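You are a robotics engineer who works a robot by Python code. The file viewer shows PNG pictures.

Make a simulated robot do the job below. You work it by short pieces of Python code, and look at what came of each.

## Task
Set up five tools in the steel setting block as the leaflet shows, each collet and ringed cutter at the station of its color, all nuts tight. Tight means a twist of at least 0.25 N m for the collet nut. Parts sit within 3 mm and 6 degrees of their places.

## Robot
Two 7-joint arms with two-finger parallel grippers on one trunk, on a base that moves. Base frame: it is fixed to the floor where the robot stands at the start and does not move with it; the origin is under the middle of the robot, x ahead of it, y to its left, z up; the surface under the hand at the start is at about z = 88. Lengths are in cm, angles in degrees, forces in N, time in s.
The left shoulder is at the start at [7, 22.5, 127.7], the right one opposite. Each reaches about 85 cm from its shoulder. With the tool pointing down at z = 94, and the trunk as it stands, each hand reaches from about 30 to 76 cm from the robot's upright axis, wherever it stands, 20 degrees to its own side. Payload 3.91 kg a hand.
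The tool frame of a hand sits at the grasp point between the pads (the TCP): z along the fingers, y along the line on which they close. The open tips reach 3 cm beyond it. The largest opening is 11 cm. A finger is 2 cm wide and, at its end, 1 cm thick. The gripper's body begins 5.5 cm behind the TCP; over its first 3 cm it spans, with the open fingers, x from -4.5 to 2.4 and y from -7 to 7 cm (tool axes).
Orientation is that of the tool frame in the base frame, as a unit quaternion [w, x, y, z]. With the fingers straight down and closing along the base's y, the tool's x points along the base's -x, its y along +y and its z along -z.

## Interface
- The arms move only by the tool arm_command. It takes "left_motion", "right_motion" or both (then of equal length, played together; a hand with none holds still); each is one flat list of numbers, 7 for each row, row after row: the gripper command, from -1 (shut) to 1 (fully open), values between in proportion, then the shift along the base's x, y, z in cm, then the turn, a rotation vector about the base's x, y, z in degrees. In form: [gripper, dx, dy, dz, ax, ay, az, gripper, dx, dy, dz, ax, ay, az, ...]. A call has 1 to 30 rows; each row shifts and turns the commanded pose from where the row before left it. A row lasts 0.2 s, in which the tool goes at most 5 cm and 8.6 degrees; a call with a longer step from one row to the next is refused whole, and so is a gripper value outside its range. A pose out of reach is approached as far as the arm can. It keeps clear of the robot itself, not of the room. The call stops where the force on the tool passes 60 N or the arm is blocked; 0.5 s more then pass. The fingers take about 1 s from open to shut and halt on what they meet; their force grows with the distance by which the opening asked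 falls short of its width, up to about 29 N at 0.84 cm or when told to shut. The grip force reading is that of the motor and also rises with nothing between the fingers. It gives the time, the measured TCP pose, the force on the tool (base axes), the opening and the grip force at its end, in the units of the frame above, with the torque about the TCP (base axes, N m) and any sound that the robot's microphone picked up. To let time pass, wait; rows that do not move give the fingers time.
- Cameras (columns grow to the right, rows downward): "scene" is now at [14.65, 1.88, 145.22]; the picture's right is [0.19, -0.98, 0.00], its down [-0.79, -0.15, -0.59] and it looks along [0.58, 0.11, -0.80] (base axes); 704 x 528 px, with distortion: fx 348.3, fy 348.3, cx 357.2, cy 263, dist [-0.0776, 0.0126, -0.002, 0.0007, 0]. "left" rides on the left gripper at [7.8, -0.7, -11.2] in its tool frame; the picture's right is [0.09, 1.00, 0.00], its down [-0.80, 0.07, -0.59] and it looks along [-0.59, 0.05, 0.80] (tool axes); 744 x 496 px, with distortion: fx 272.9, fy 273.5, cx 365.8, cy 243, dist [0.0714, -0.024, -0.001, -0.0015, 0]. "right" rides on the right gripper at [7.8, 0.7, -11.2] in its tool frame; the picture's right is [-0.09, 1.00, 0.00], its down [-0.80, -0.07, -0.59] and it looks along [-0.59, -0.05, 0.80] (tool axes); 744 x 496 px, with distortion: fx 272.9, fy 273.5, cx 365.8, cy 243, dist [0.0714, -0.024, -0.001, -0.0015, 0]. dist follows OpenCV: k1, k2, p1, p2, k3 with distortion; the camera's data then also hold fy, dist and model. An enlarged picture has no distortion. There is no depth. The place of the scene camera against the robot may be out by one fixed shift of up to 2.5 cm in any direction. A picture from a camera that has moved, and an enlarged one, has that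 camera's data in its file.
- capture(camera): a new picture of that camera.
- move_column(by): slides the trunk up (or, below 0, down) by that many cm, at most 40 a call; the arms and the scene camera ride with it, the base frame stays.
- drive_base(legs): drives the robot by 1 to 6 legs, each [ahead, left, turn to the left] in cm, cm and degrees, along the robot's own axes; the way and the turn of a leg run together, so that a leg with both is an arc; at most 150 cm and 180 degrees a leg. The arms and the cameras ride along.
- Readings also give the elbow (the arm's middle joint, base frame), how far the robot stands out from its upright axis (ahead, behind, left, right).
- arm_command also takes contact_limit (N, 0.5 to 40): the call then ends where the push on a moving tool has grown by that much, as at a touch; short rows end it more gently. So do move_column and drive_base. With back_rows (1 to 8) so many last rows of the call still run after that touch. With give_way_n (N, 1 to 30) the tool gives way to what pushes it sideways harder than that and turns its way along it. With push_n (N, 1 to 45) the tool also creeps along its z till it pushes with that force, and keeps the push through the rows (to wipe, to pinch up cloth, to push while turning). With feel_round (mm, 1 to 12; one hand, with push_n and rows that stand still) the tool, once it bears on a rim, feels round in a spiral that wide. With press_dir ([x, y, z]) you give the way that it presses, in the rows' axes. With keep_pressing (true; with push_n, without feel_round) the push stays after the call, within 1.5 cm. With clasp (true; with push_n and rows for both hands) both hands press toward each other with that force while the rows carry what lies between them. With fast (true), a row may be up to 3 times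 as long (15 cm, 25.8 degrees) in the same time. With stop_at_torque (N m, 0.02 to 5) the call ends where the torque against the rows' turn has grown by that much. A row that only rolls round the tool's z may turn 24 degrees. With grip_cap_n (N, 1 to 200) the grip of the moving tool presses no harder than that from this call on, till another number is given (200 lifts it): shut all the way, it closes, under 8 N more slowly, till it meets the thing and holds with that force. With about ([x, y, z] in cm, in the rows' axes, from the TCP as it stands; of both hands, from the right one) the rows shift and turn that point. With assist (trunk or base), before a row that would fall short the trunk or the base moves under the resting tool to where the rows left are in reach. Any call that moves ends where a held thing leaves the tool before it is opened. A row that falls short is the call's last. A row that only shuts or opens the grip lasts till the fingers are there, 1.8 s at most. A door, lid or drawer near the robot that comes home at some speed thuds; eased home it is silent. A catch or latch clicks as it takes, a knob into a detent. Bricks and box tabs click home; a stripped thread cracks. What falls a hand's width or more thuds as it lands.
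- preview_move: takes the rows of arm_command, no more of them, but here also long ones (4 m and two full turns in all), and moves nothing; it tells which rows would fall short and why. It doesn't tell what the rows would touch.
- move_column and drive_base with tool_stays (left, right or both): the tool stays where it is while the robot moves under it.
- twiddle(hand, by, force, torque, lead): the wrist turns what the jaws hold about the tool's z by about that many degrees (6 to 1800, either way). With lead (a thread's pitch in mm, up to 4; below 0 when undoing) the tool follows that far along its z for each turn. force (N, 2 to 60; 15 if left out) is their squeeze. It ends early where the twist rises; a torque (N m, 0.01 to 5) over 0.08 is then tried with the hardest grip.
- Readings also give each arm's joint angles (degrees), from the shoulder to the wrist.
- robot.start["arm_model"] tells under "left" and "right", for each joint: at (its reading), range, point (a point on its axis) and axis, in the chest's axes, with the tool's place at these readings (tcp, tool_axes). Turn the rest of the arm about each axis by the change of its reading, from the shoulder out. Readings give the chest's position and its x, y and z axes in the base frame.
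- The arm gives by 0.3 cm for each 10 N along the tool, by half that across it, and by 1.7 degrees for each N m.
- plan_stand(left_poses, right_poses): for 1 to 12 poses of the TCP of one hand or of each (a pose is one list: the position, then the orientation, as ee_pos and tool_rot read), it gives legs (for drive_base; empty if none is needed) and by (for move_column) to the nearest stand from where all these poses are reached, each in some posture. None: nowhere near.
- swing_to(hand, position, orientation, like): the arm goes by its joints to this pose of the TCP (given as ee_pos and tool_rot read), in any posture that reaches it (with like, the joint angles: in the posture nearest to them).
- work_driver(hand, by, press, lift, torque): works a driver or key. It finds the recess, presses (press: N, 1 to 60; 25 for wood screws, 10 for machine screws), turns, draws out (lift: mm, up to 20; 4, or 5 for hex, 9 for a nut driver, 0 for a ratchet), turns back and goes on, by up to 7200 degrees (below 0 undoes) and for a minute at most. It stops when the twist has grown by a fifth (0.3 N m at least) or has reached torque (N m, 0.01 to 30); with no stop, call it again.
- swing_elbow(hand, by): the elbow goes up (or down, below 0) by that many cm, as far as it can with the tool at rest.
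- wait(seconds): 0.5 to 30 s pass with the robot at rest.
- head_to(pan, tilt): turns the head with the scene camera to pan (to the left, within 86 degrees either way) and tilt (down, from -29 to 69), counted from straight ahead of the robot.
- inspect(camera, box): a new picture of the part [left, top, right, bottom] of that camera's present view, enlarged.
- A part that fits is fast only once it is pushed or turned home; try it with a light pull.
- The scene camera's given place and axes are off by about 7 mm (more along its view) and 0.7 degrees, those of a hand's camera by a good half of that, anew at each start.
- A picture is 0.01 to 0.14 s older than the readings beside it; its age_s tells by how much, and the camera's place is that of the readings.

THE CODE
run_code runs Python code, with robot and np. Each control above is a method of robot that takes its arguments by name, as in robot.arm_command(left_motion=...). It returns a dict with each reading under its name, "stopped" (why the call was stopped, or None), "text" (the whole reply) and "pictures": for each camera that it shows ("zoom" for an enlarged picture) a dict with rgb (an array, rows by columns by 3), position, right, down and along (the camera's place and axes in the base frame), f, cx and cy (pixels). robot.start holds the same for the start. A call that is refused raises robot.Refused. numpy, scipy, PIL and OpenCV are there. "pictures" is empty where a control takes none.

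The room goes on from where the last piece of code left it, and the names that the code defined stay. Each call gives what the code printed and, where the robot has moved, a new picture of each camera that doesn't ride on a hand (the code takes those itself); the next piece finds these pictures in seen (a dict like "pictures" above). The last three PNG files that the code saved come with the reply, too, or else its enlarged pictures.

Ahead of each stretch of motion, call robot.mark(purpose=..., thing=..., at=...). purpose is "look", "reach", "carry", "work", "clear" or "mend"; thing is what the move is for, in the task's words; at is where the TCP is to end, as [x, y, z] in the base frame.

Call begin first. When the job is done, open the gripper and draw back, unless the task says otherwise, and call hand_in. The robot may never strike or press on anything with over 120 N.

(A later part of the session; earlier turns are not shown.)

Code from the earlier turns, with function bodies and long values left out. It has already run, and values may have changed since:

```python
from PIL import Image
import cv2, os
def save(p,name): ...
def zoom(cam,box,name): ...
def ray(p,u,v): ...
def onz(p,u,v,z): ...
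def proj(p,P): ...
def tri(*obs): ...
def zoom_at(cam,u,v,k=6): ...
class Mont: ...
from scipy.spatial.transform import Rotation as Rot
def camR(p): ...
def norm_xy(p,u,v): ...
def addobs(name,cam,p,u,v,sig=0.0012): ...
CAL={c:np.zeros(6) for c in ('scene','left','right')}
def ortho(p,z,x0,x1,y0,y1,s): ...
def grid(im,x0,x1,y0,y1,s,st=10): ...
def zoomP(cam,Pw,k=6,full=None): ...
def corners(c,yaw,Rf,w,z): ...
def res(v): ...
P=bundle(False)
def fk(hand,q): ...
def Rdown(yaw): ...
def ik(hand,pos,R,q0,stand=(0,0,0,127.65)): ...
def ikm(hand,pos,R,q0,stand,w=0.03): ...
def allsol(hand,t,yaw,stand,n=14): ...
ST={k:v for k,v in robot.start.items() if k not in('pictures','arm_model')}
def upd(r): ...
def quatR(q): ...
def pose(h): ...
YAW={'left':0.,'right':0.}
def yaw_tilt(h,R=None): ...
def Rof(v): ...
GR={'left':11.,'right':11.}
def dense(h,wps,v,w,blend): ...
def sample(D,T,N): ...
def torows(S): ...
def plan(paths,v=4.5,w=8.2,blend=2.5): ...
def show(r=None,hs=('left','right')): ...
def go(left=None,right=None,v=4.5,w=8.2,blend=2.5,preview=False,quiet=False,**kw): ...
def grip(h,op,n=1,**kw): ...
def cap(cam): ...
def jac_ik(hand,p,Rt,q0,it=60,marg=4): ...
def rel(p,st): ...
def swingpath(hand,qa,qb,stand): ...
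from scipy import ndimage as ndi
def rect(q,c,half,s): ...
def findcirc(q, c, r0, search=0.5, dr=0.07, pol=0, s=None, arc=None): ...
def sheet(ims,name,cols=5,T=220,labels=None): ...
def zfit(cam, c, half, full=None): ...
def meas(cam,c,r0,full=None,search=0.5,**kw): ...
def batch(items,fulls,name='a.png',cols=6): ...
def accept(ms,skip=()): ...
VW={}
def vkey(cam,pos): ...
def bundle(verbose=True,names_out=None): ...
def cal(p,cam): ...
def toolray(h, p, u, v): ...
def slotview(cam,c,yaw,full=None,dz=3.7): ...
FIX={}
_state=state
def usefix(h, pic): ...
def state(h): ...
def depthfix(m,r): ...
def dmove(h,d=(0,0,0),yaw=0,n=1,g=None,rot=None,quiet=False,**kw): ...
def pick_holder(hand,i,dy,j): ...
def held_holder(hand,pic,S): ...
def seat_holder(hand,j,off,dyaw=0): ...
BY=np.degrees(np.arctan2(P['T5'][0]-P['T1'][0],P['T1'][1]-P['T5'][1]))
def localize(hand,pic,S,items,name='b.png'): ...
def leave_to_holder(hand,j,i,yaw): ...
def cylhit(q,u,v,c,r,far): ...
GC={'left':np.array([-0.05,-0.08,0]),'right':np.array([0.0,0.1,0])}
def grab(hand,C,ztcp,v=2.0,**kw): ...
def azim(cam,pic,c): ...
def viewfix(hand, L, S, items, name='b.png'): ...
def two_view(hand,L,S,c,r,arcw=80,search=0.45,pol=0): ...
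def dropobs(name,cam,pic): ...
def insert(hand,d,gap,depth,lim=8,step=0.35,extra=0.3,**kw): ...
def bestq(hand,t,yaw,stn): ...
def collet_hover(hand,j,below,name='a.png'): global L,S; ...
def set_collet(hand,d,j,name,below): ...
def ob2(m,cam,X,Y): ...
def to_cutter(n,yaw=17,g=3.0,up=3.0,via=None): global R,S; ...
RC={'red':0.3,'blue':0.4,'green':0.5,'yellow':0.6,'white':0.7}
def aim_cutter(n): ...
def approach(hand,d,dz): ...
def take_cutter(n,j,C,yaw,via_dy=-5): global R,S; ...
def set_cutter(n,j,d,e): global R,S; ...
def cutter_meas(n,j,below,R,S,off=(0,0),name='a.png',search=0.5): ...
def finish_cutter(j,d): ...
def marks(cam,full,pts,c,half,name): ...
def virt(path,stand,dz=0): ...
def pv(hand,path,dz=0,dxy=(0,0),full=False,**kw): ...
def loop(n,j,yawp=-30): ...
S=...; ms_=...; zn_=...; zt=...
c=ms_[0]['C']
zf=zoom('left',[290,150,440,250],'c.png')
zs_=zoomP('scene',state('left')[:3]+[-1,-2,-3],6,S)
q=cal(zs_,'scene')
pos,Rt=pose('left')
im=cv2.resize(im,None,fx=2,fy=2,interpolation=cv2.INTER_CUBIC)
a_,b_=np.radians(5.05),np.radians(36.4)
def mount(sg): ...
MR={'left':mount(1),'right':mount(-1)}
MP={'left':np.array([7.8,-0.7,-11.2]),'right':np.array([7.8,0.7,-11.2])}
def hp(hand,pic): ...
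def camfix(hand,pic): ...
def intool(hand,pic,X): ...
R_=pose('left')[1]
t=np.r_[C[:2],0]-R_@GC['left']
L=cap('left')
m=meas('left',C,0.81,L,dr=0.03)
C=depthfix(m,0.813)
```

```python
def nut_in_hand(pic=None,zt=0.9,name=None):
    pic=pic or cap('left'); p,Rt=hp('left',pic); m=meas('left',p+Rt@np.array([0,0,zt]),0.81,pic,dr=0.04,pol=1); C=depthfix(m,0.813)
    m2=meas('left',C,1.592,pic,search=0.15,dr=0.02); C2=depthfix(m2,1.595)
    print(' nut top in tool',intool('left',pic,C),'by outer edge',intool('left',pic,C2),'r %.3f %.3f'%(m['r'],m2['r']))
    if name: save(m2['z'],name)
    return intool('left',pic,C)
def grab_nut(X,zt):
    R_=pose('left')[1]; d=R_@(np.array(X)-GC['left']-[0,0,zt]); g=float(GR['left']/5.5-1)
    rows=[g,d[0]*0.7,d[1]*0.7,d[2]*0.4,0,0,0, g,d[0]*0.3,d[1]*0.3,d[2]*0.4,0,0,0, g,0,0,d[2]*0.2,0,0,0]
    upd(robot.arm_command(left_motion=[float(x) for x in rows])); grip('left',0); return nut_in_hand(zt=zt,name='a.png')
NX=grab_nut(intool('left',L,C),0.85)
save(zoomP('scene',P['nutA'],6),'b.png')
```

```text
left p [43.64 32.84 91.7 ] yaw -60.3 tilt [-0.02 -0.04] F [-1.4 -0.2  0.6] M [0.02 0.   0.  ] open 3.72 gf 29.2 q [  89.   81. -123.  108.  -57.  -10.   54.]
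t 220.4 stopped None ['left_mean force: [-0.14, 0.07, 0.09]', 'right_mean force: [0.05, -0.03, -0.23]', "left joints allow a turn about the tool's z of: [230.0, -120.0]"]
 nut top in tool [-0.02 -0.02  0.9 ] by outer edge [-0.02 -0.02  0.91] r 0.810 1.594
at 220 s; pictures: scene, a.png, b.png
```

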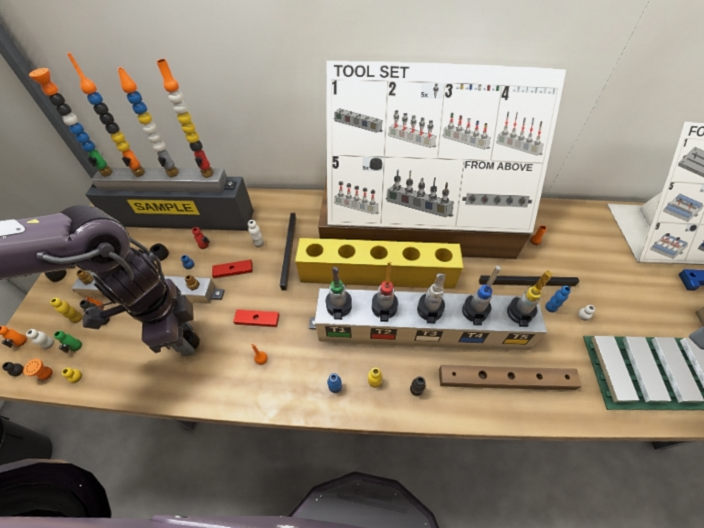

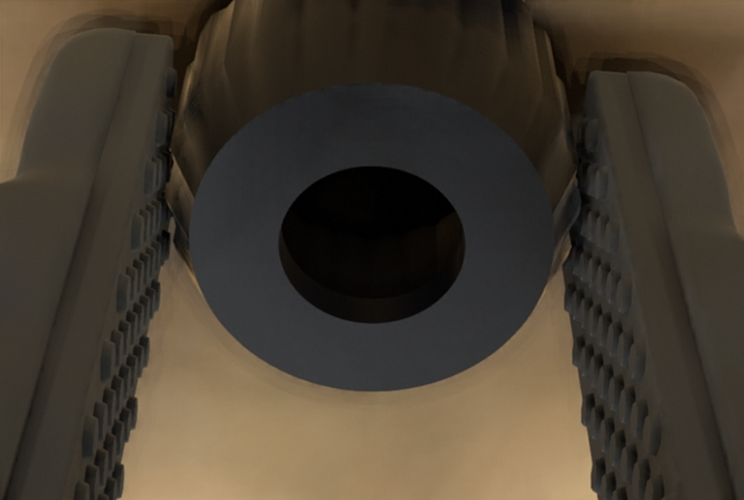

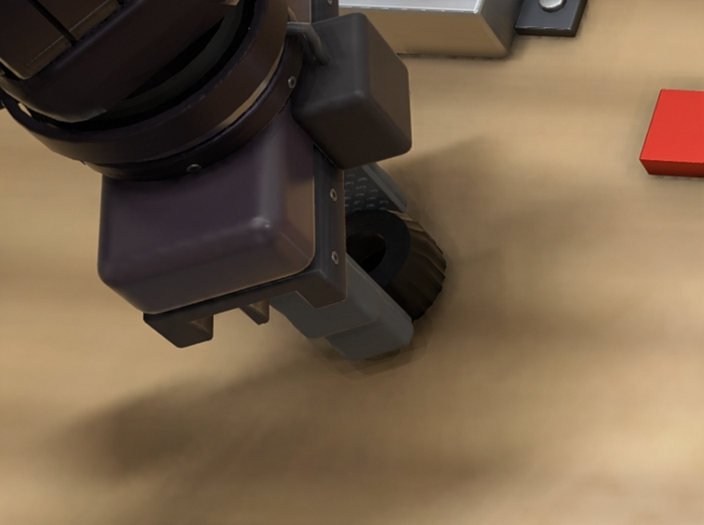

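```python
TIPZ={1:107.2,2:109.25,3:106.65,4:108.85,5:107.95}
s0=state('left'); T=P['col5']
robot.mark(purpose='carry',thing='collet nut to station T5',at=[T[0],T[1],104.8])
path=[dict(p=s0[:3]+[0,0,4],v=2.0,b=1.2),dict(p=[44,26,103],b=4),dict(p=[47,8,114],yaw=-75)]
t=pv('left',path,v=3.5)
r=go(left=path,v=3.5) if 'every row' in t else None
if r and not r['stopped']:
    r=upd(robot.drive_base(legs=[[3,-10,0]])); show(r); print(ST['robot x, y, heading'],ST['chest position'])
    path=[dict(p=[T[0]-3,T[1]+6,114.3],yaw=-82,b=3),dict(p=[T[0],T[1],112.6],v=2.5)]
    t=pv('left',path+[dict(p=[T[0],T[1],104])],v=3.5)
    if 'every row' in t and not r['stopped']:
        r=go(left=path,v=3.5); L=cap('left'); S=cap('scene'); save(L,'c.png'); NX=nut_in_hand(L)
        save(zoomP('left',T+[0,0,3],4,L),'a.png'); save(zoomP('scene',T+[0,0,4],5,S),'b.png')
```

```text
12 rows; every row is in reach
left p [ 47.17   7.84 114.2 ] yaw -74.7 tilt [-0.04  0.03] F [ 0.4  0.4 -1.7] M [0.   0.02 0.  ] open 3.72 gf 28.9 q [ 125.   42. -118.  127.  -72.   18.   97.]
t 223.9 stopped None ["left joints allow a turn about the tool's z of: [270.0, -70.0]"]
left p [ 50.17  -2.34 114.17] yaw -74.9 tilt [-0.04  0.03] F [ 0.4  0.6 -1. ] M [ 0.   -0.03 -0.01] open 3.72 gf 29.2 q [ 125.   42. -117.  127.  -72.   18.   97.]
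right p [ 51.78 -54.47 115.4 ] yaw 34.7 tilt [0.13 0.04] F [-0.6  0.3 -0.1] M [ 0.03 -0.02  0.  ] open 6.03 gf 0.0 q [ 150.   70. -146.  116.  -84.   16.   93.]
t 225.7 stopped None []
[11.79, -17.56, -0.0] [12.3, -17.74, 135.16]
   12 rows; every row is in reach
left p [ 57.57 -26.6  112.39] yaw -81.8 tilt [-0.06 -0.  ] F [-0.4 -0.1 -0.4] M [ 0.   -0.01  0.03] open 3.72 gf 28.6 q [ 114.   -6. -112.   81.  -69.   27.   96.]
t 228.2 stopped None ["left joints allow a turn about the tool's z of: [130.0, -80.0]"]
 nut top in tool [-0.03 -0.02  0.89] by outer edge [-0.03 -0.02  0.91] r 0.814 1.593
at 228 s; pictures: scene, c.png, a.png, b.png
```

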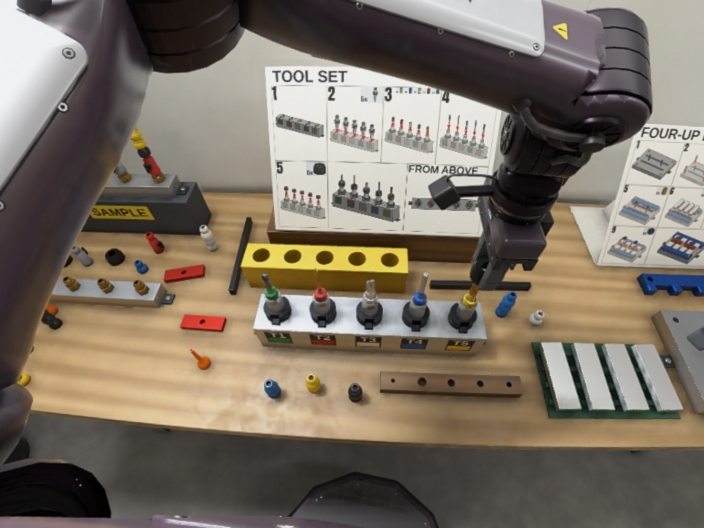

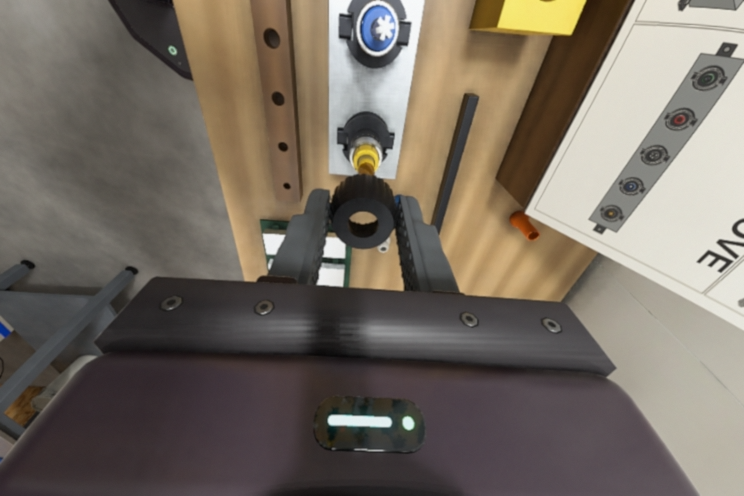

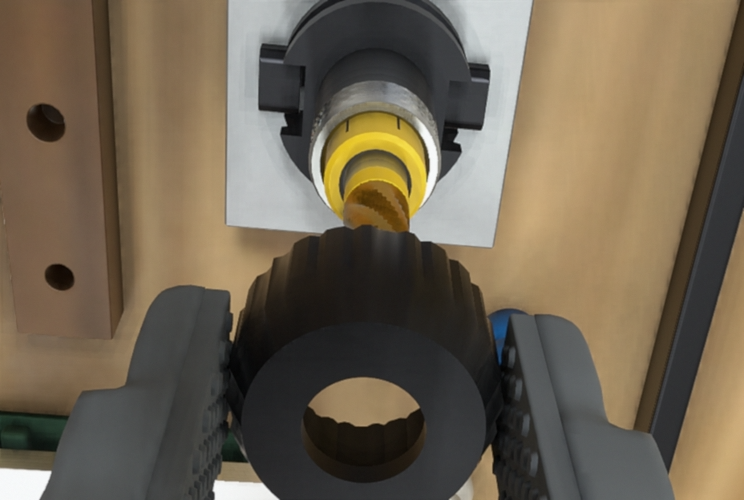

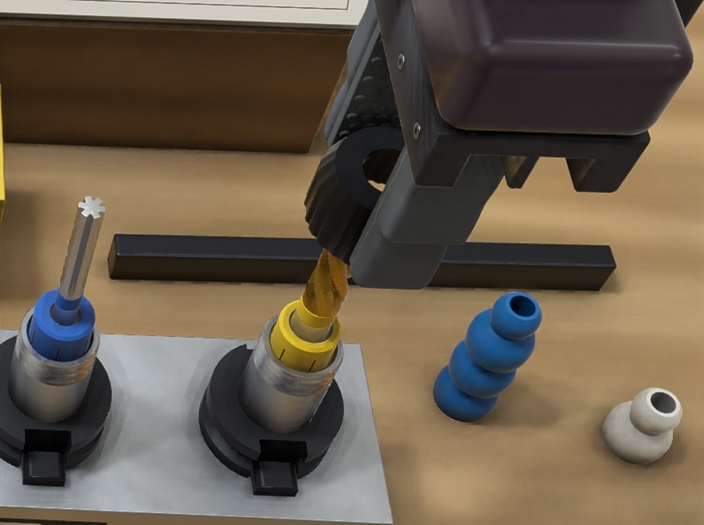

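```python
def nut_align(j,L,NX,name='a.png',search=0.5,extra=True):
    ms=[]; tg=[]
    c=P['top%d'%j]; az=azim('left',L,c)
    p,Rt=hp('left',L); gap=p[2]-3.3-101.73
    if gap>2.6:
        cc=np.r_[P['col%d'%j][:2],102.78]; ms.append(meas('left',cc,1.0,L,search=search,dr=0.02,arc=(az,115 if gap>6 else 90))); tg.append(cc)
        dd=(ms[0]['C']-cc)*[1,1,0]; srch=0.12
    else: dd=np.zeros(3); srch=search
    ms.append(meas('left',c+dd,1.283,L,search=srch,dr=0.015,arc=(az,110 if gap>4 else 75))); tg.append(c)
    own=len(ms)
    if j>1 and extra:
        cc=np.r_[P['col%d'%(j-1)][:2],102.78]; ms.append(meas('left',cc+dd,1.0,L,search=0.3,dr=0.02,arc=(az,140))); tg.append(cc)
    A=np.zeros((3,3)); b=np.zeros(3)
    for m,t in zip(ms,tg):
        u=m['C']-m['pos']; u/=np.linalg.norm(u); M=np.eye(3)-np.outer(u,u); A+=M/0.04**2; b+=M@(t-m['C'])/0.04**2
        print('  d',m['C']-t,'r %.3f ok %.2f'%(m['r'],m['ok']))
    A[2,2]+=1/0.1**2; sh=np.linalg.solve(A,b)
    N=p+sh+Rt@NX; d=c-N; print(' shift',sh,'nut top',N,'DELTA to holder',d,'to collet',P['col%d'%j][:2]-N[:2],'tilt',yaw_tilt('left',Rt)[1])
    sheet([m['ov'] for m in ms],name,3,280); return d,N
d,N=nut_align(5,L,NX)
sv=meas('scene',P['top5'],1.283,S,search=0.4,dr=0.015,arc=(azim('scene',S,P['top5']),110)); sv2=meas('scene',np.r_[P['col5'][:2],102.78],1.0,S,search=0.4,dr=0.02,arc=(azim('scene',S,P['top5']),120))
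sn=meas('scene',N,1.595,S,search=0.4,dr=0.015,arc=(75,70)); print(sv['C']-P['top5'],sv2['C'][:2]-P['col5'][:2],'nut by scene',sn['C']-(sv2['C']-np.r_[P['col5'][:2],102.78]),sn['r']); sheet([sv['ov'],sv2['ov'],sn['ov']],'b.png',3,280)
```

```text
d [-0.11  0.41  0.  ] r 1.017 ok 0.83
  d [-0.02  0.35  0.  ] r 1.290 ok 0.86
  d [-0.03  0.07  0.  ] r 1.068 ok 1.00
 shift [ 0.04 -0.21  0.3 ] nut top [ 57.68 -26.9  112.07] DELTA to holder [  0.06   0.21 -10.34] to collet [0.1  0.14] tilt [-0.3  -0.08]
[0.11 0.02 0.  ] [-0.03  0.1 ] nut by scene [ 57.82 -26.67 112.07] 1.5569461566687453
at 228 s; pictures: a.png, b.png
```

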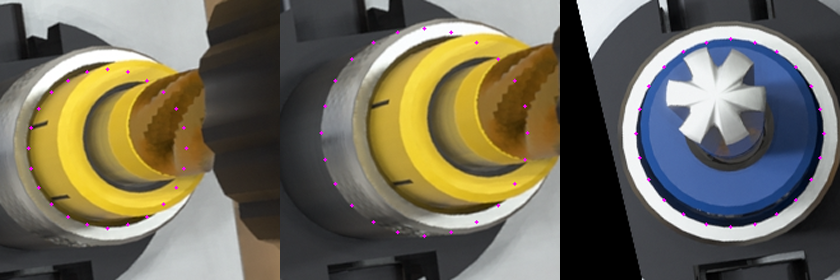

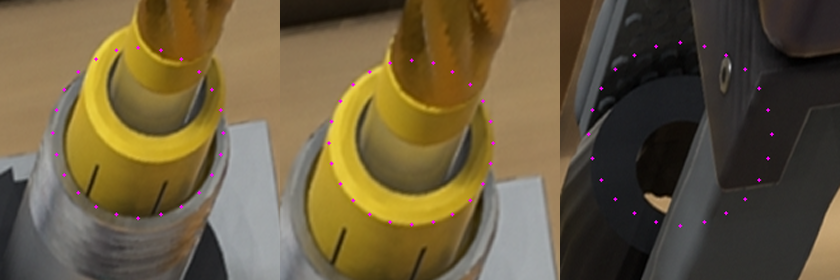

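```python
NAMES={1:'green',2:'red',3:'white',4:'blue',5:'yellow'}
def ringfit(cam,full,c,rings,search=0.5,half=2.6,zc=None,skipslots=True):
    # rings: (r, z, half arc about the camera's azimuth, or (centre, half)); one common xy offset
    c=np.array(c,float); zc=np.mean([r[1] for r in rings]) if zc is None else zc
    z=zfit(cam,np.r_[c[:2],zc],half+search,full); q=cal(z,cam); az=azim(cam,full,np.r_[c[:2],zc])
    img=np.ascontiguousarray(z['rgb']).astype(float); f=ndi.gaussian_filter(255*(img/255)**0.6,(1.2,1.2,0)); Gy=np.gradient(f,axis=0); Gx=np.gradient(f,axis=1)
    X=[];Nn=[]
    for r,zz,arc in rings:
        a0,h=(az,arc) if np.isscalar(arc) else arc
        a=np.radians(np.arange(a0-h,a0+h+.1,3.0))
        if r>2 and zz<99: a=a[np.abs((np.degrees(a)-BY+90)%180-90)>24]
        n=np.c_[np.cos(a),np.sin(a),0*a]; X.append(np.r_[c[:2],zz]+r*n); Nn.append(np.c_[-np.sin(a),np.cos(a),0*a])
    X=np.concatenate(X); Tg=np.concatenate(Nn); u0=proj(q,X); tg=proj(q,X+0.01*Tg)-u0; nn=np.c_[tg[:,1],-tg[:,0]]; nn/=np.linalg.norm(nn,axis=1)[:,None]
    Jx=(proj(q,X+[0.1,0,0])-u0)/0.1; Jy=(proj(q,X+[0,0.1,0])-u0)/0.1
    def score(o):
        u=u0[None]+o[:,0,None,None]*Jx+o[:,1,None,None]*Jy; co=[u[...,1].ravel(),u[...,0].ravel()]
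        g=np.stack([ndi.map_coordinates(Gx[...,k],co,order=1).reshape(u.shape[:2])*nn[:,0]+ndi.map_coordinates(Gy[...,k],co,order=1).reshape(u.shape[:2])*nn[:,1] for k in range(3)],-1)
        return np.sqrt(np.linalg.norm(g,axis=-1)).mean(1)
    def gridp(c0,h,st): a=np.arange(-h,h+1e-9,st); return c0+np.stack(np.meshgrid(a,a),-1).reshape(-1,2)
    o=gridp(np.zeros(2),search,0.02); s=score(o); b=o[s.argmax()]; second=s[np.linalg.norm(o-b,axis=1)>0.09].max()
    o2=gridp(b,0.02,0.005); s2=score(o2); b=o2[s2.argmax()]
    ov=np.clip(255*(img/255)**0.7,0,255).astype(np.uint8); u=u0+b[0]*Jx+b[1]*Jy
    for p in u[::3]: cv2.circle(ov,(int(round(p[0])),int(round(p[1]))),1,(255,0,255),-1)
    m=(u.max(0)+u.min(0))/2; hw=max(np.ptp(u,axis=0).max()*0.62,60)
    ov=cv2.warpAffine(ov,np.array([[180/hw,0,180-m[0]*180/hw],[0,180/hw,180-m[1]*180/hw]]),(360,360))
    return dict(d=b,C=np.r_[c[:2]+b,zc],pos=q['position'],ov=ov,q=s2.max()/second,zc=zc)
def top_rings(j,arc=105): return [(1.283,101.73,arc),(1.105,101.73,arc-10),(1.0,102.78,arc+10),(RC[NAMES[j]]+0.106,102.87,arc)]
FL=[(2.29,98.05,110)]
out=[ringfit('left',L,P['top5'],top_rings(5),half=1.5),ringfit('left',L,P['top5'],FL),ringfit('left',L,P['top4'],[(1.283,101.73,150),(1.105,101.73,150)],half=1.5),ringfit('scene',S,P['top5'],top_rings(5),half=1.5),ringfit('scene',S,P['top5'],FL)]
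p,Rt=hp('left',L); N=p+Rt@NX
out.append(ringfit('scene',S,N,[(1.595,N[2],(100,80)),(0.81,N[2],(100,80))],half=1.7))
for o in out: print(o['d'],'%.2f'%o['q'])
print('nut raw',N); sheet([o['ov'] for o in out],'a.png',3,360)
```

```text
[ 0.07 -0.01] 1.60
[0.04 0.11] 1.07
[0.08 0.05] 2.14
[-0.    0.03] 1.26
[-0.06  0.02] 1.17
[-0.23 -0.02] 1.38
nut raw [ 57.65 -26.69 111.77]
at 228 s; pictures: a.png
```

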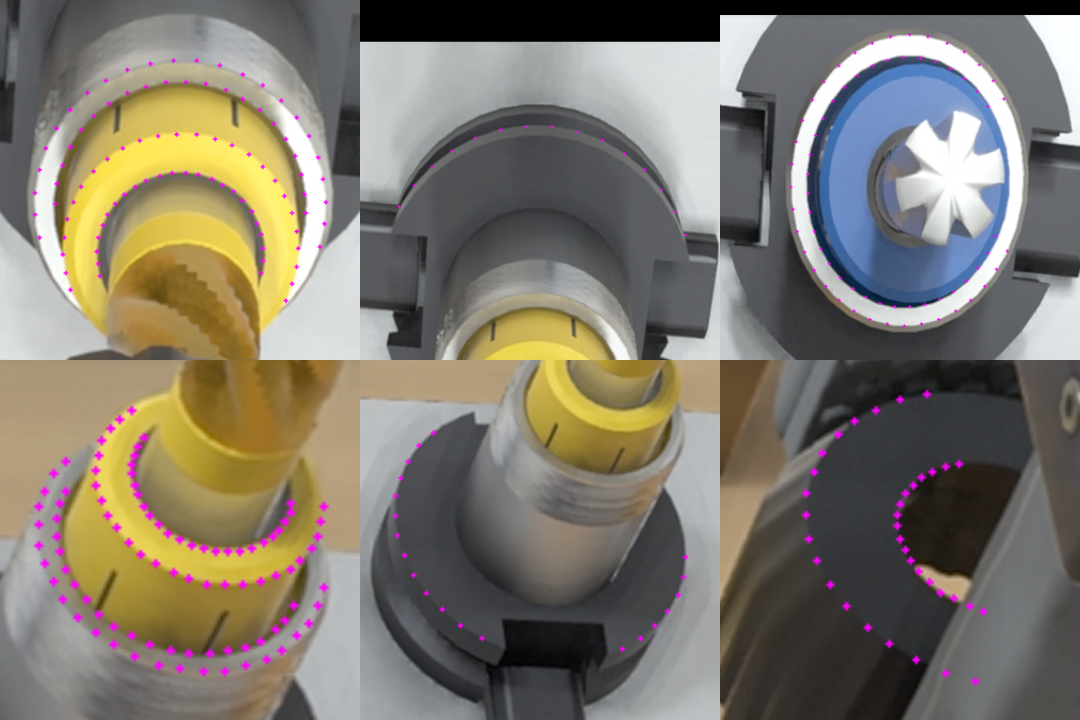

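```python
def nut_align(j,L,S,NX,name='a.png',own=True):
    p,Rt=hp('left',L); N=p+Rt@NX; fits=[]; tg=[]; gap=N[2]-2.4-101.73
    if own and gap>4: fits.append(ringfit('left',L,P['top%d'%j],top_rings(j),half=1.5)); tg.append(P['top%d'%j])
    if j>1:
        az=azim('left',L,P['top%d'%j]); fits.append(ringfit('left',L,P['top%d'%(j-1)],[(1.283,101.73,(az+180,150 if gap>4 else 125)),(1.105,101.73,(az+180,150 if gap>4 else 125))],half=1.5)); tg.append(P['top%d'%(j-1)])
    A=np.zeros((3,3)); b=np.zeros(3)
    for f,t in zip(fits,tg):
        u=f['C']-f['pos']; u/=np.linalg.norm(u); M=(np.eye(3)-np.outer(u,u))/0.04**2; A+=M; b+=M@np.r_[-f['d'],0]; print('  hand fit',f['d'],'q %.2f'%f['q'])
    A+=np.eye(3)/0.25**2; sh=np.linalg.solve(A,b); Nh=N+sh; print('  nut by hand',Nh,'shift',sh)
    azs=azim('scene',S,P['top%d'%j])
    fs=ringfit('scene',S,P['top%d'%j],top_rings(j) if gap>4 else [(2.29,98.05,110),(2.29,96.15,80),(1.29,100.45,70)],half=1.5 if gap>4 else 2.6)
    azh=azim('left',L,N); a0=azh+180*(abs((azs-azh+180)%360-180)>90)
    fn=ringfit('scene',S,Nh+np.r_[fs['d'],0],[(1.595,Nh[2],(a0,80)),(0.81,Nh[2],(a0,80))],half=1.7,search=0.4)
    Ns=fn['C']-np.r_[fs['d'],0]; us=fn['C']-fn['pos']; us/=np.linalg.norm(us); print('  scene fit',fs['d'],'q %.2f'%fs['q'],'nut by scene',Ns,'q %.2f'%fn['q'])
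    Ms=(np.eye(3)-np.outer(us,us))/0.06**2; Nf=np.linalg.solve(A+Ms,A@Nh+Ms@Ns); d=P['top%d'%j]-Nf
    print(' nut',Nf,'DELTA holder',d,'collet',P['col%d'%j][:2]-Nf[:2],'tilt',yaw_tilt('left',Rt)[1])
    sheet([f['ov'] for f in fits+[fs,fn]],name,4,300); return d,Nf
def lower(d,dz,lim=6,step=0.45):
    n=int(np.ceil((dz-0.5)/step)); rows=[-1,float(d[0]),float(d[1]),-0.5 if dz>1 else -0.1,0,0,0]; rest=dz+rows[3]
    rows+=[-1,0,0,-rest/n,0,0,0]*n; z0=_state('left')[2]
    r=upd(robot.arm_command(left_motion=rows,contact_limit=lim)); show(r,['left']); print(' went down %.2f of %.2f'%(z0-_state('left')[2],dz)); return r
r=lower((0.18,0.03),5.7)
L=cap('left'); S=cap('scene'); NX=nut_in_hand(L); d,N=nut_align(5,L,S,NX)
save(zoomP('left',P['top5']+[0,0,1],4,L),'b.png'); save(zoomP('scene',P['top5']+[0,0,2],6,S),'c.png')
```

```text
left p [ 57.93 -26.58 106.88] yaw -82.0 tilt [-0.09 -0.04] F [-0.5 -0.8 -1.6] M [0. 0. 0.] open 3.72 gf 29.0 q [ 108.   -8. -116.   79.  -64.   23.   96.]
t 231.2 stopped None ["left joints allow a turn about the tool's z of: [110.0, -80.0]"]
 went down 5.51 of 5.70
 nut top in tool [-0.25 -0.01  1.56] by outer edge [-0.37  0.09  1.49] r 0.771 1.604
  hand fit [-0.02  0.01] q 1.82
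  nut by hand [ 57.84 -26.91 105.49] shift [ 0.02 -0.01  0.  ]
  scene fit [-0.07 -0.03] q 1.22 nut by scene [ 58.26 -26.87 105.49] q 1.43
 nut [ 57.87 -26.86 105.91] DELTA holder [-0.13  0.17 -4.18] collet [-0.08  0.11] tilt [-0.25 -0.06]
at 231 s; pictures: scene, a.png, b.png, c.png
```

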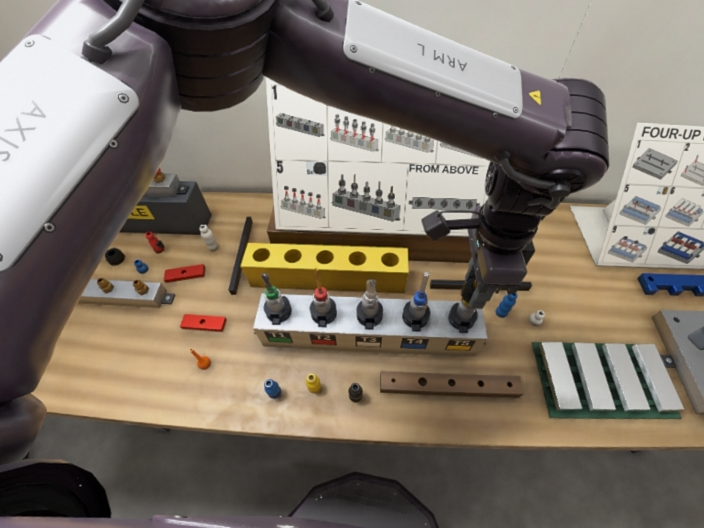

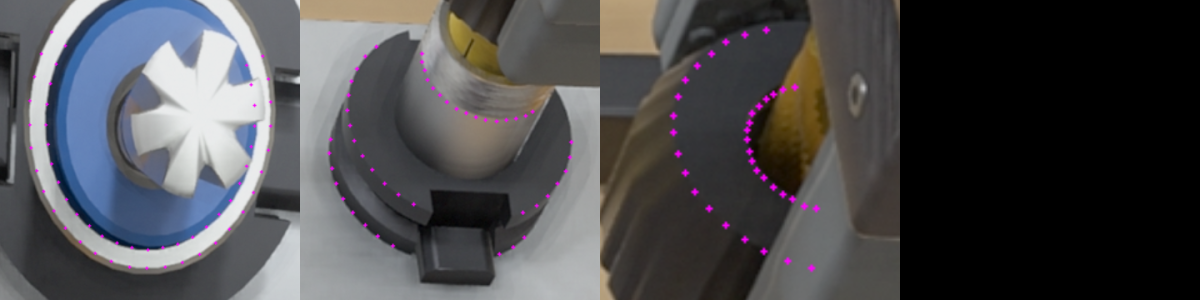

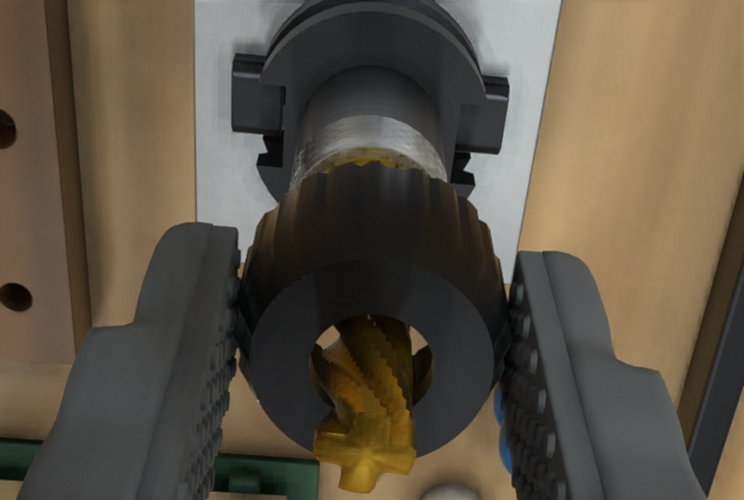

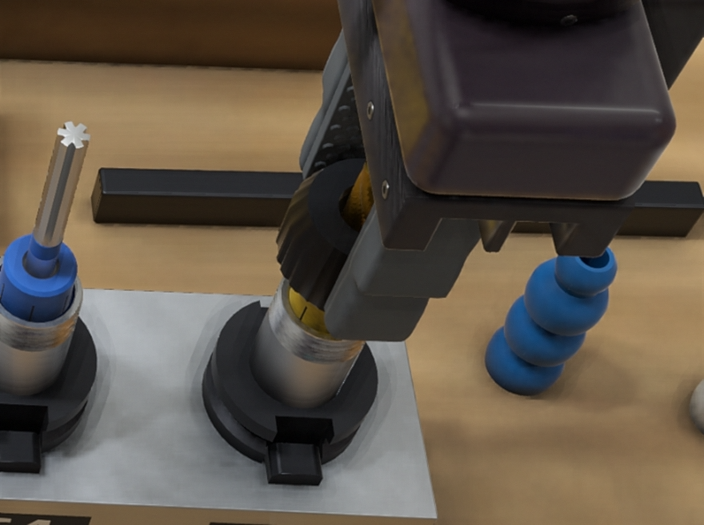

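```python
NX=np.array([-0.03,-0.02,0.9])
def nut_check(pic,NX):
    p,Rt=hp('left',pic); N=p+Rt@NX; f=ringfit('left',pic,N,[(1.595,N[2],140),(0.812,N[2],100)],half=1.7,search=0.3); print('  nut shift in the grip',Rt.T@np.r_[f['d'],0],'q %.2f'%f['q']); return f
f=nut_check(L,NX); d,N=nut_align(5,L,S,NX)
```

```text
nut shift in the grip [ 0.01  0.   -0.  ] q 2.36
  hand fit [-0.02  0.01] q 1.83
  nut by hand [ 57.8  -26.69 106.15] shift [ 0.02 -0.01  0.  ]
  scene fit [-0.07 -0.03] q 1.22 nut by scene [ 57.84 -26.71 106.15] q 1.33
 nut [ 57.8  -26.69 106.2 ] DELTA holder [-0.06 -0.   -4.47] collet [-0.02 -0.07] tilt [-0.25 -0.06]
at 231 s; pictures: a.png
```

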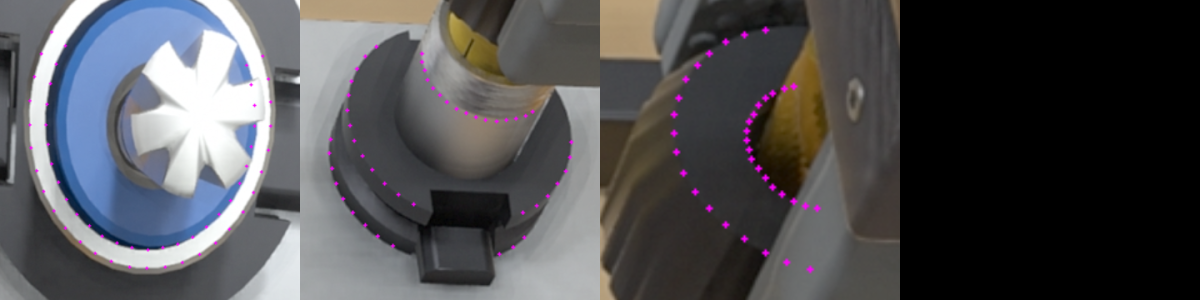

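```python
r=lower((-0.06,0.0),3.1,lim=5,step=0.3)
L=cap('left'); S=cap('scene'); f=nut_check(L,NX); d,N=nut_align(5,L,S,NX)
save(zoomP('left',P['top5']+[0,0,1],4,L),'b.png'); save(zoomP('scene',P['top5']+[0,0,1],6,S),'c.png')
```

```text
left p [ 57.86 -26.6  104.69] yaw -81.8 tilt [-0.06 -0.  ] F [-0.6  1.6 -0.7] M [ 0.02  0.03 -0.03] open 3.72 gf 29.1 q [ 106.   -9. -118.   78.  -63.   21.   96.]
t 233.4 stopped stopped in row 9 (left hand): the force on the tool changed by as much as was asked; the commanded pose now lies on the row's line, as far along as the tool got ["left joints allow a turn about the tool's z of: [110.0, -80.0]", "stopped in row 9 (left hand): the force on the tool changed by as much as was asked; the commanded pose now lies on the row's line, as far along as the tool got"]
 went down 2.19 of 3.10
  nut shift in the grip [ 0.01 -0.   -0.  ] q 1.68
  hand fit [-0.12  0.02] q 1.69
  nut by hand [ 57.73 -26.7  103.88] shift [ 0.12 -0.02  0.  ]
  scene fit [-0.06 -0.03] q 1.26 nut by scene [ 57.74 -26.71 103.88] q 1.05
 nut [ 57.73 -26.71 103.89] DELTA holder [ 0.01  0.01 -2.16] collet [ 0.05 -0.05] tilt [-0.1  -0.01]
at 233 s; pictures: scene, a.png, b.png, c.png
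```

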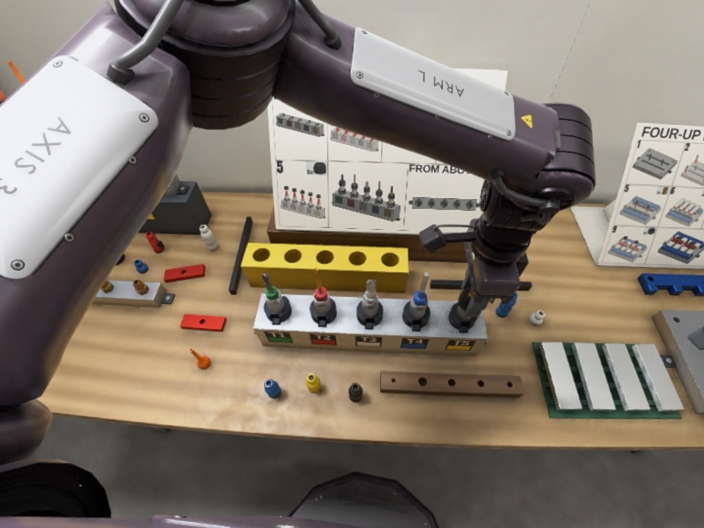

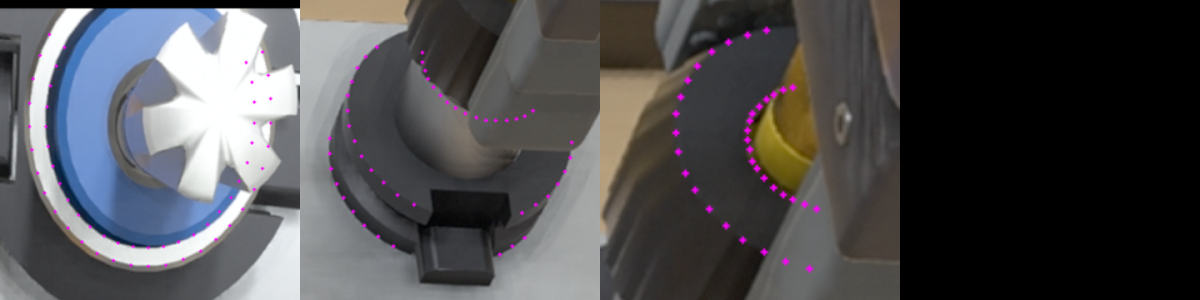

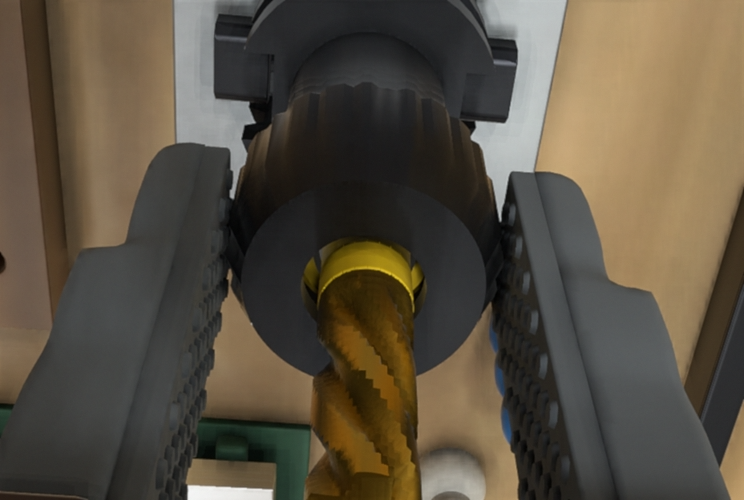

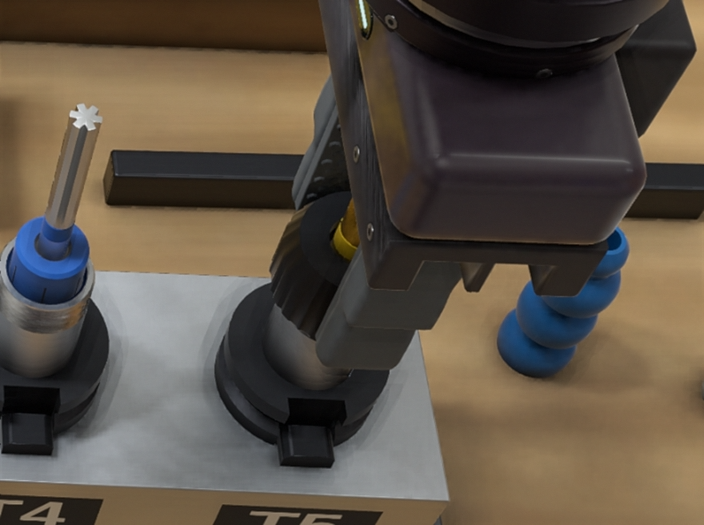

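```python
robot.mark(purpose='work',thing='collet nut at T5',at=[57.75,-26.7,104.1])
r=upd(robot.twiddle(hand='left',by=360,force=15,torque=0.35,lead=1.5)); show(r,['left']); YAW['left']=_state('left')[3]; GR['left']=ST['left_opening']
L=cap('left'); S=cap('scene')
save(zoomP('left',P['top5']+[0,0,1],4,L),'b.png'); save(zoomP('scene',P['top5']+[0,0,1],6,S),'c.png')
```

```text
left p [ 57.7  -26.77 104.54] yaw -141.5 tilt [0.1  0.28] F [-0.7  0.3  0.6] M [-0.01  0.02  0.01] open 5.73 gf 0.0 q [  96.   -6. -106.   74.  -76.   11.   29.]
t 266.6 stopped None ['left_mean force: [0.2, 0.43, 0.09]', 'right_mean force: [0.16, -0.08, -0.13]', 'fingers rolled: 360.0', 'strokes: 5']
at 267 s; pictures: scene, b.png, c.png
```

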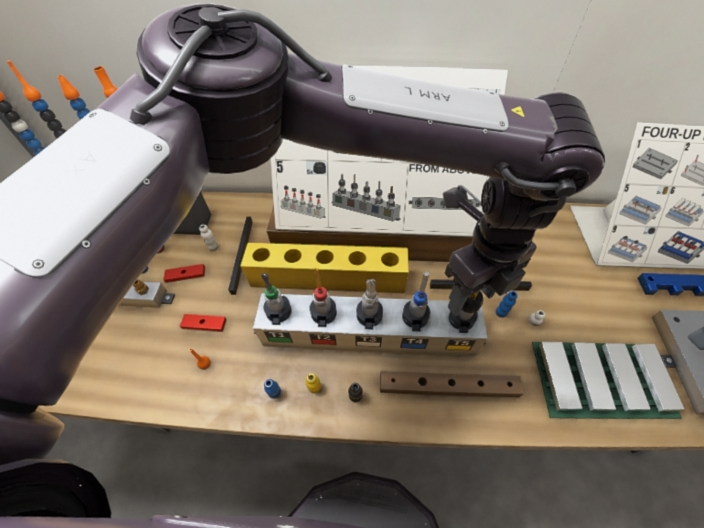

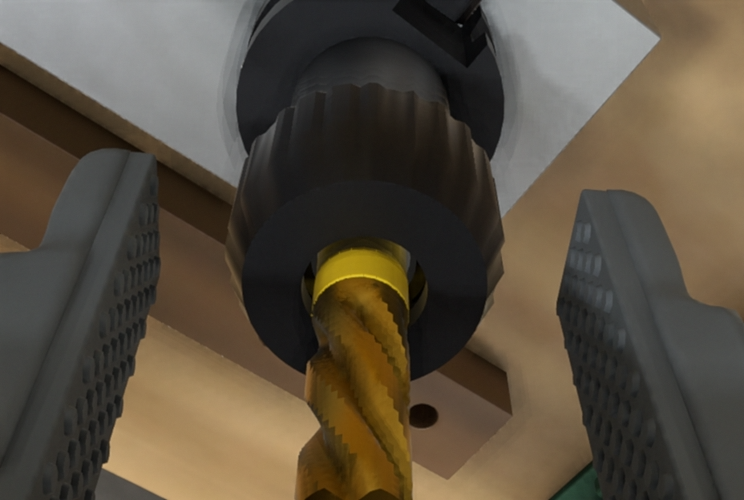

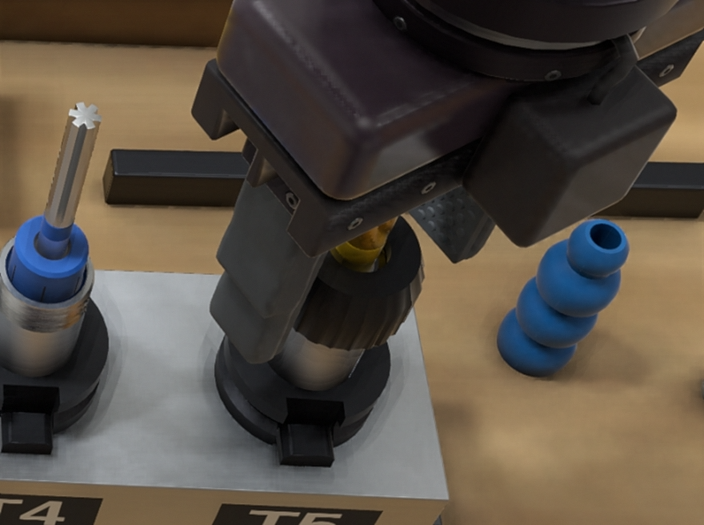

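```python
def nut_height(j,S,z0=103.5,arc=None,ref=None):
    T=P['top%d'%j]; fs=ringfit('scene',S,T,[(2.29,98.05,110),(2.29,96.15,80)],half=2.6,search=0.3); azs=azim('scene',S,T); a=arc or (azs,100)
    fn=ringfit('scene',S,np.r_[T[:2]+fs['d'],z0],[(1.595,z0,a),(0.812,z0,a)],half=1.7,search=0.55)
    u=fn['C']-fn['pos']; u/=np.linalg.norm(u); dd=fn['d']-[0.06,0.05]; t=-(dd@u[:2])/(u[:2]@u[:2]); z=z0+t*u[2]
    print('  station',j,'flange',fs['d'],'q %.2f'%fs['q'],'nut',fn['d'],'q %.2f'%fn['q'],'-> top z %.2f'%z,'side %.2f'%(np.cross(np.r_[u[:2]/np.linalg.norm(u[:2]),0],np.r_[dd,0])[2])); return z,fs,fn
z,fs,fn=nut_height(5,S,103.7,arc=(-150,80))
f=nut_check(L,NX); p,Rt=hp('left',L); print(p)
sheet([fs['ov'],fn['ov'],f['ov']],'a.png',3,360)
```

```text
  station 5 flange [-0.14 -0.03] q 1.36 nut [ 0.03 -0.02] q 1.30 -> top z 103.70 side -0.08
  nut shift in the grip [ 0.17 -0.   -0.  ] q 1.72
[ 57.58 -26.75 104.64]
at 267 s; pictures: a.png
```

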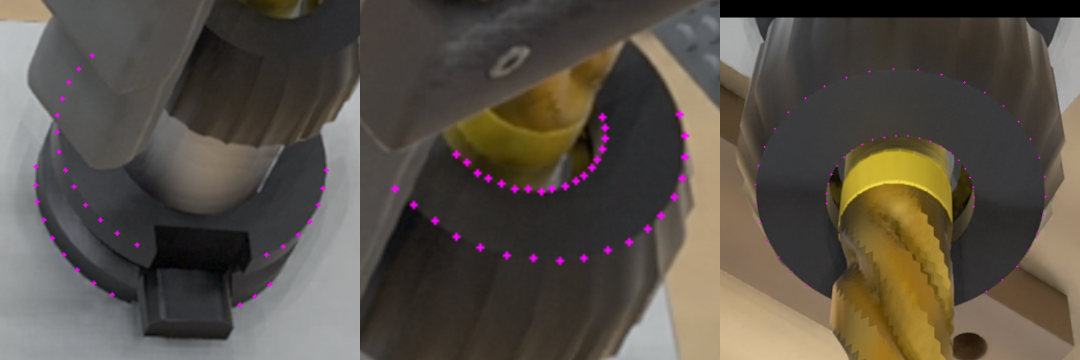

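```python
def twid(by,torque=0.35,lead=1.5,force=15):
    r=upd(robot.twiddle(hand='left',by=by,force=force,torque=torque,lead=lead)); YAW['left']=_state('left')[3]; GR['left']=ST['left_opening']; show(r,['left']); return r
r=twid(1500)
L=cap('left'); S=cap('scene')
save(zoomP('left',P['top5']+[0,0,1],4,L),'b.png'); save(zoomP('scene',P['top5']+[0,0,1],6,S),'c.png')
```

```text
left p [ 57.81 -26.83 104.38] yaw -219.3 tilt [0.42 1.19] F [-0.3 -0.4 -0.3] M [-0.01 -0.02  0.04] open 5.73 gf 0.0 q [  94.   -7. -104.   72.  -78.   10.  -51.]
t 326.4 stopped the twist at the wrist rose to the torque asked for ['left_mean force: [0.04, -0.17, -0.25]', 'right_mean force: [-0.23, 0.0, -0.06]', 'fingers rolled: 791.0', 'strokes: 8']
at 326 s; pictures: scene, b.png, c.png
```

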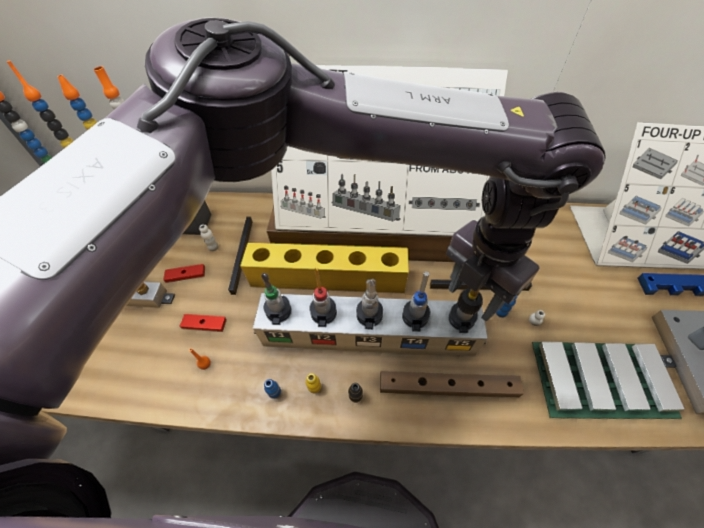

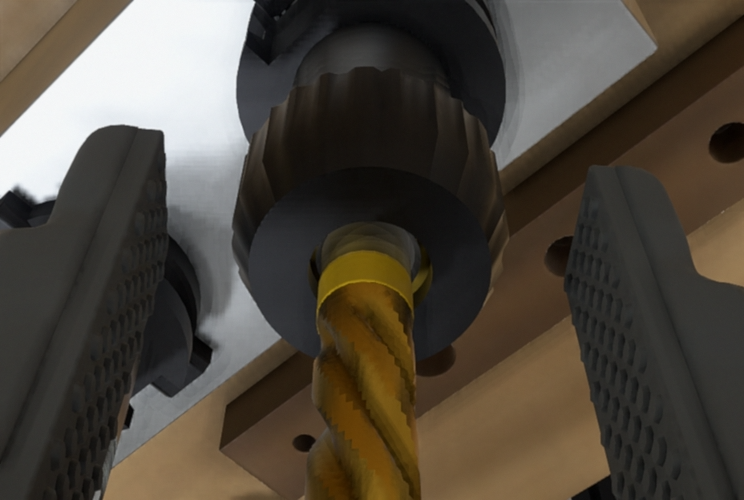

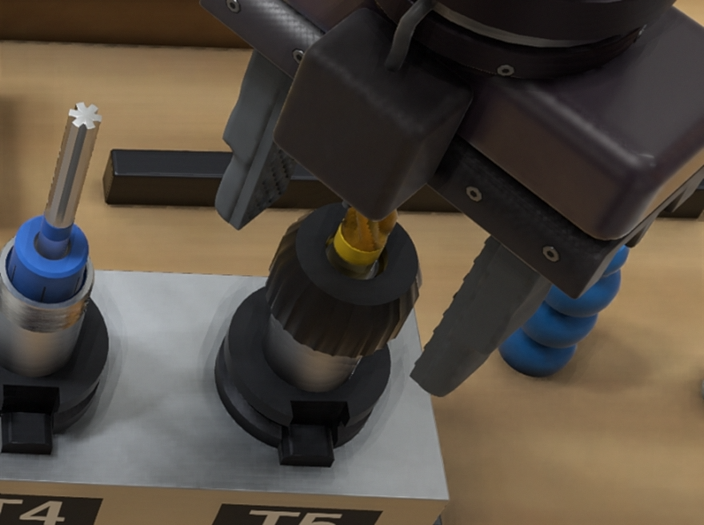

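```python
z,fs,fn=nut_height(5,S,103.3,arc=(170,120))
p,Rt=hp('left',L); N=p+Rt@np.array([0,0,1.0]); m=meas('left',N,1.595,L,search=0.4,dr=0.03,arc=(azim('left',L,N),140)); C=depthfix(m,1.595); print(C,intool('left',L,C),m['r'],p)
zz=zoomP('left',C+[0,0,0.3],6,L); im=np.clip(255*(zz['rgb']/255.)**0.55,0,255).astype(np.uint8); Image.fromarray(im).save('b.png')
sheet([fs['ov'],fn['ov'],m['ov']],'a.png',3,360)
zoom('scene',[335,178,400,227],'c.png')
```

```text
station 5 flange [-0.17 -0.04] q 1.39 nut [ 0.09 -0.02] q 1.25 -> top z 103.38 side -0.06
[ 57.71 -26.67 103.34] [-0.07 -0.04  1.05] 1.5881660271131706 [ 57.77 -26.75 104.39]
at 326 s; pictures: b.png, a.png, c.png
```

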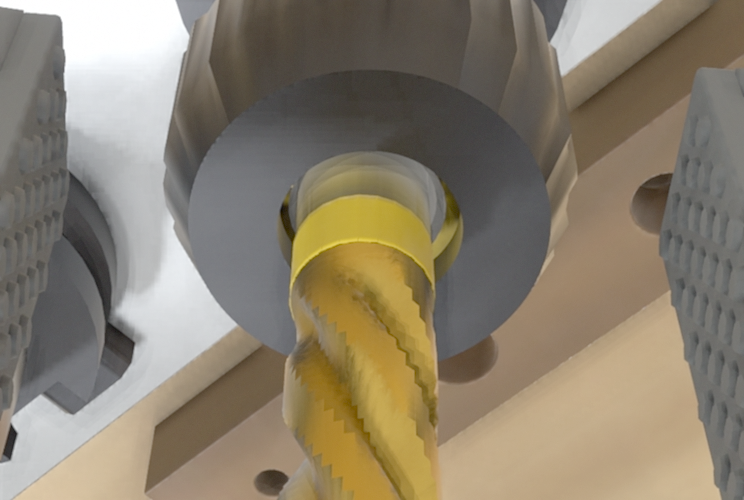

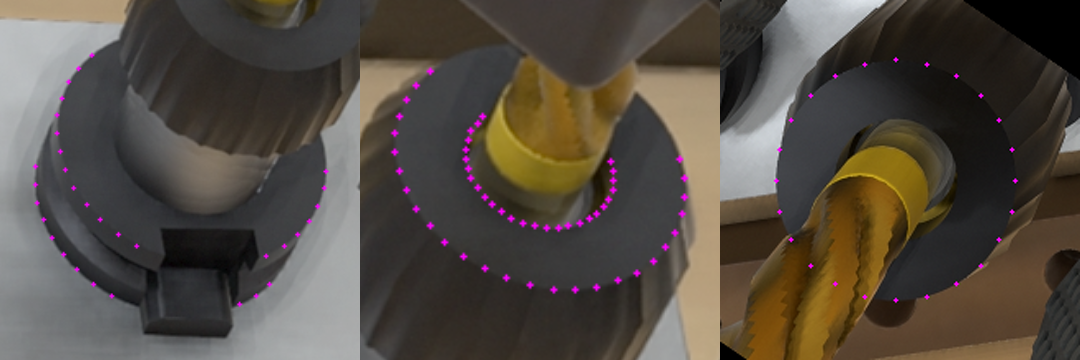

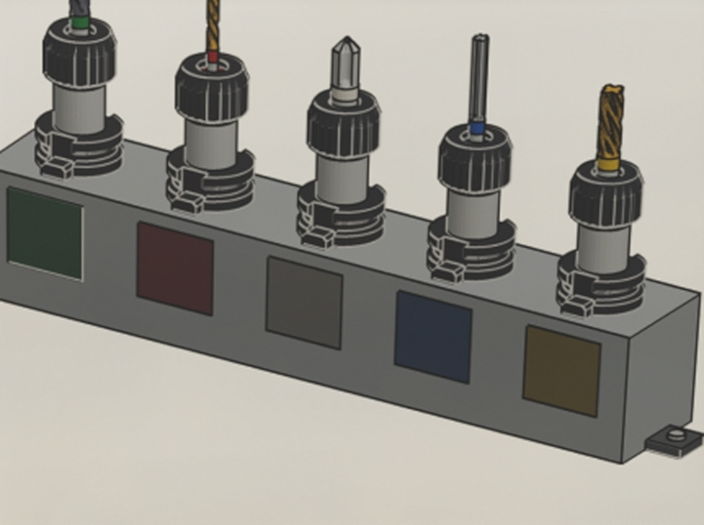

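```python
y,t=yaw_tilt('left'); y2,t2=yaw_tilt('left',Rt); t=(t+t2)/2; dd=Rt@np.array([0,-0.04,0]); print(t)
r=upd(robot.arm_command(left_motion=[4.6/5.5-1,float(dd[0]),float(dd[1]),-0.1,float(-t[0]),float(-t[1]),0])); GR['left']=4.6
grip('left',0); L1_=cap('left'); M0=np.array(ST['left_moment']); y0=yaw_tilt('left')[0]
r=upd(robot.arm_command(left_motion=[-1,0,0,0,0,0,-0.8]*10,stop_at_torque=0.4)); show(r,['left']); print('turned',yaw_tilt('left')[0]-y0,'moment',np.array(ST['left_moment'])-M0)
```

```text
[0.44 1.21]
left p [ 57.81 -26.81 104.22] yaw -219.3 tilt [-0.02 -0.04] F [-0.7 -1.4  0.5] M [ 0.04 -0.06  0.04] open 3.75 gf 29.1 q [  96.   -6. -105.   74.  -76.    9.  -49.]
t 328.2 stopped None ['left_mean force: [0.02, -0.49, -0.1]', 'right_mean force: [0.12, 0.1, -0.13]', "left joints allow a turn about the tool's z of: [140.0, -220.0]"]
left p [ 57.78 -26.79 104.23] yaw -226.7 tilt [-0.02 -0.04] F [-0.1 -1.4  0. ] M [-0.07  0.02  0.26] open 3.76 gf 29.2 q [ 101.   -7. -112.   76.  -69.   16.  -52.]
t 330.8 stopped None ["left joints allow a turn about the tool's z of: [140.0, -230.0]"]
turned -7.406678001802675 moment [-0.11  0.08  0.22]
at 331 s; pictures: scene
```

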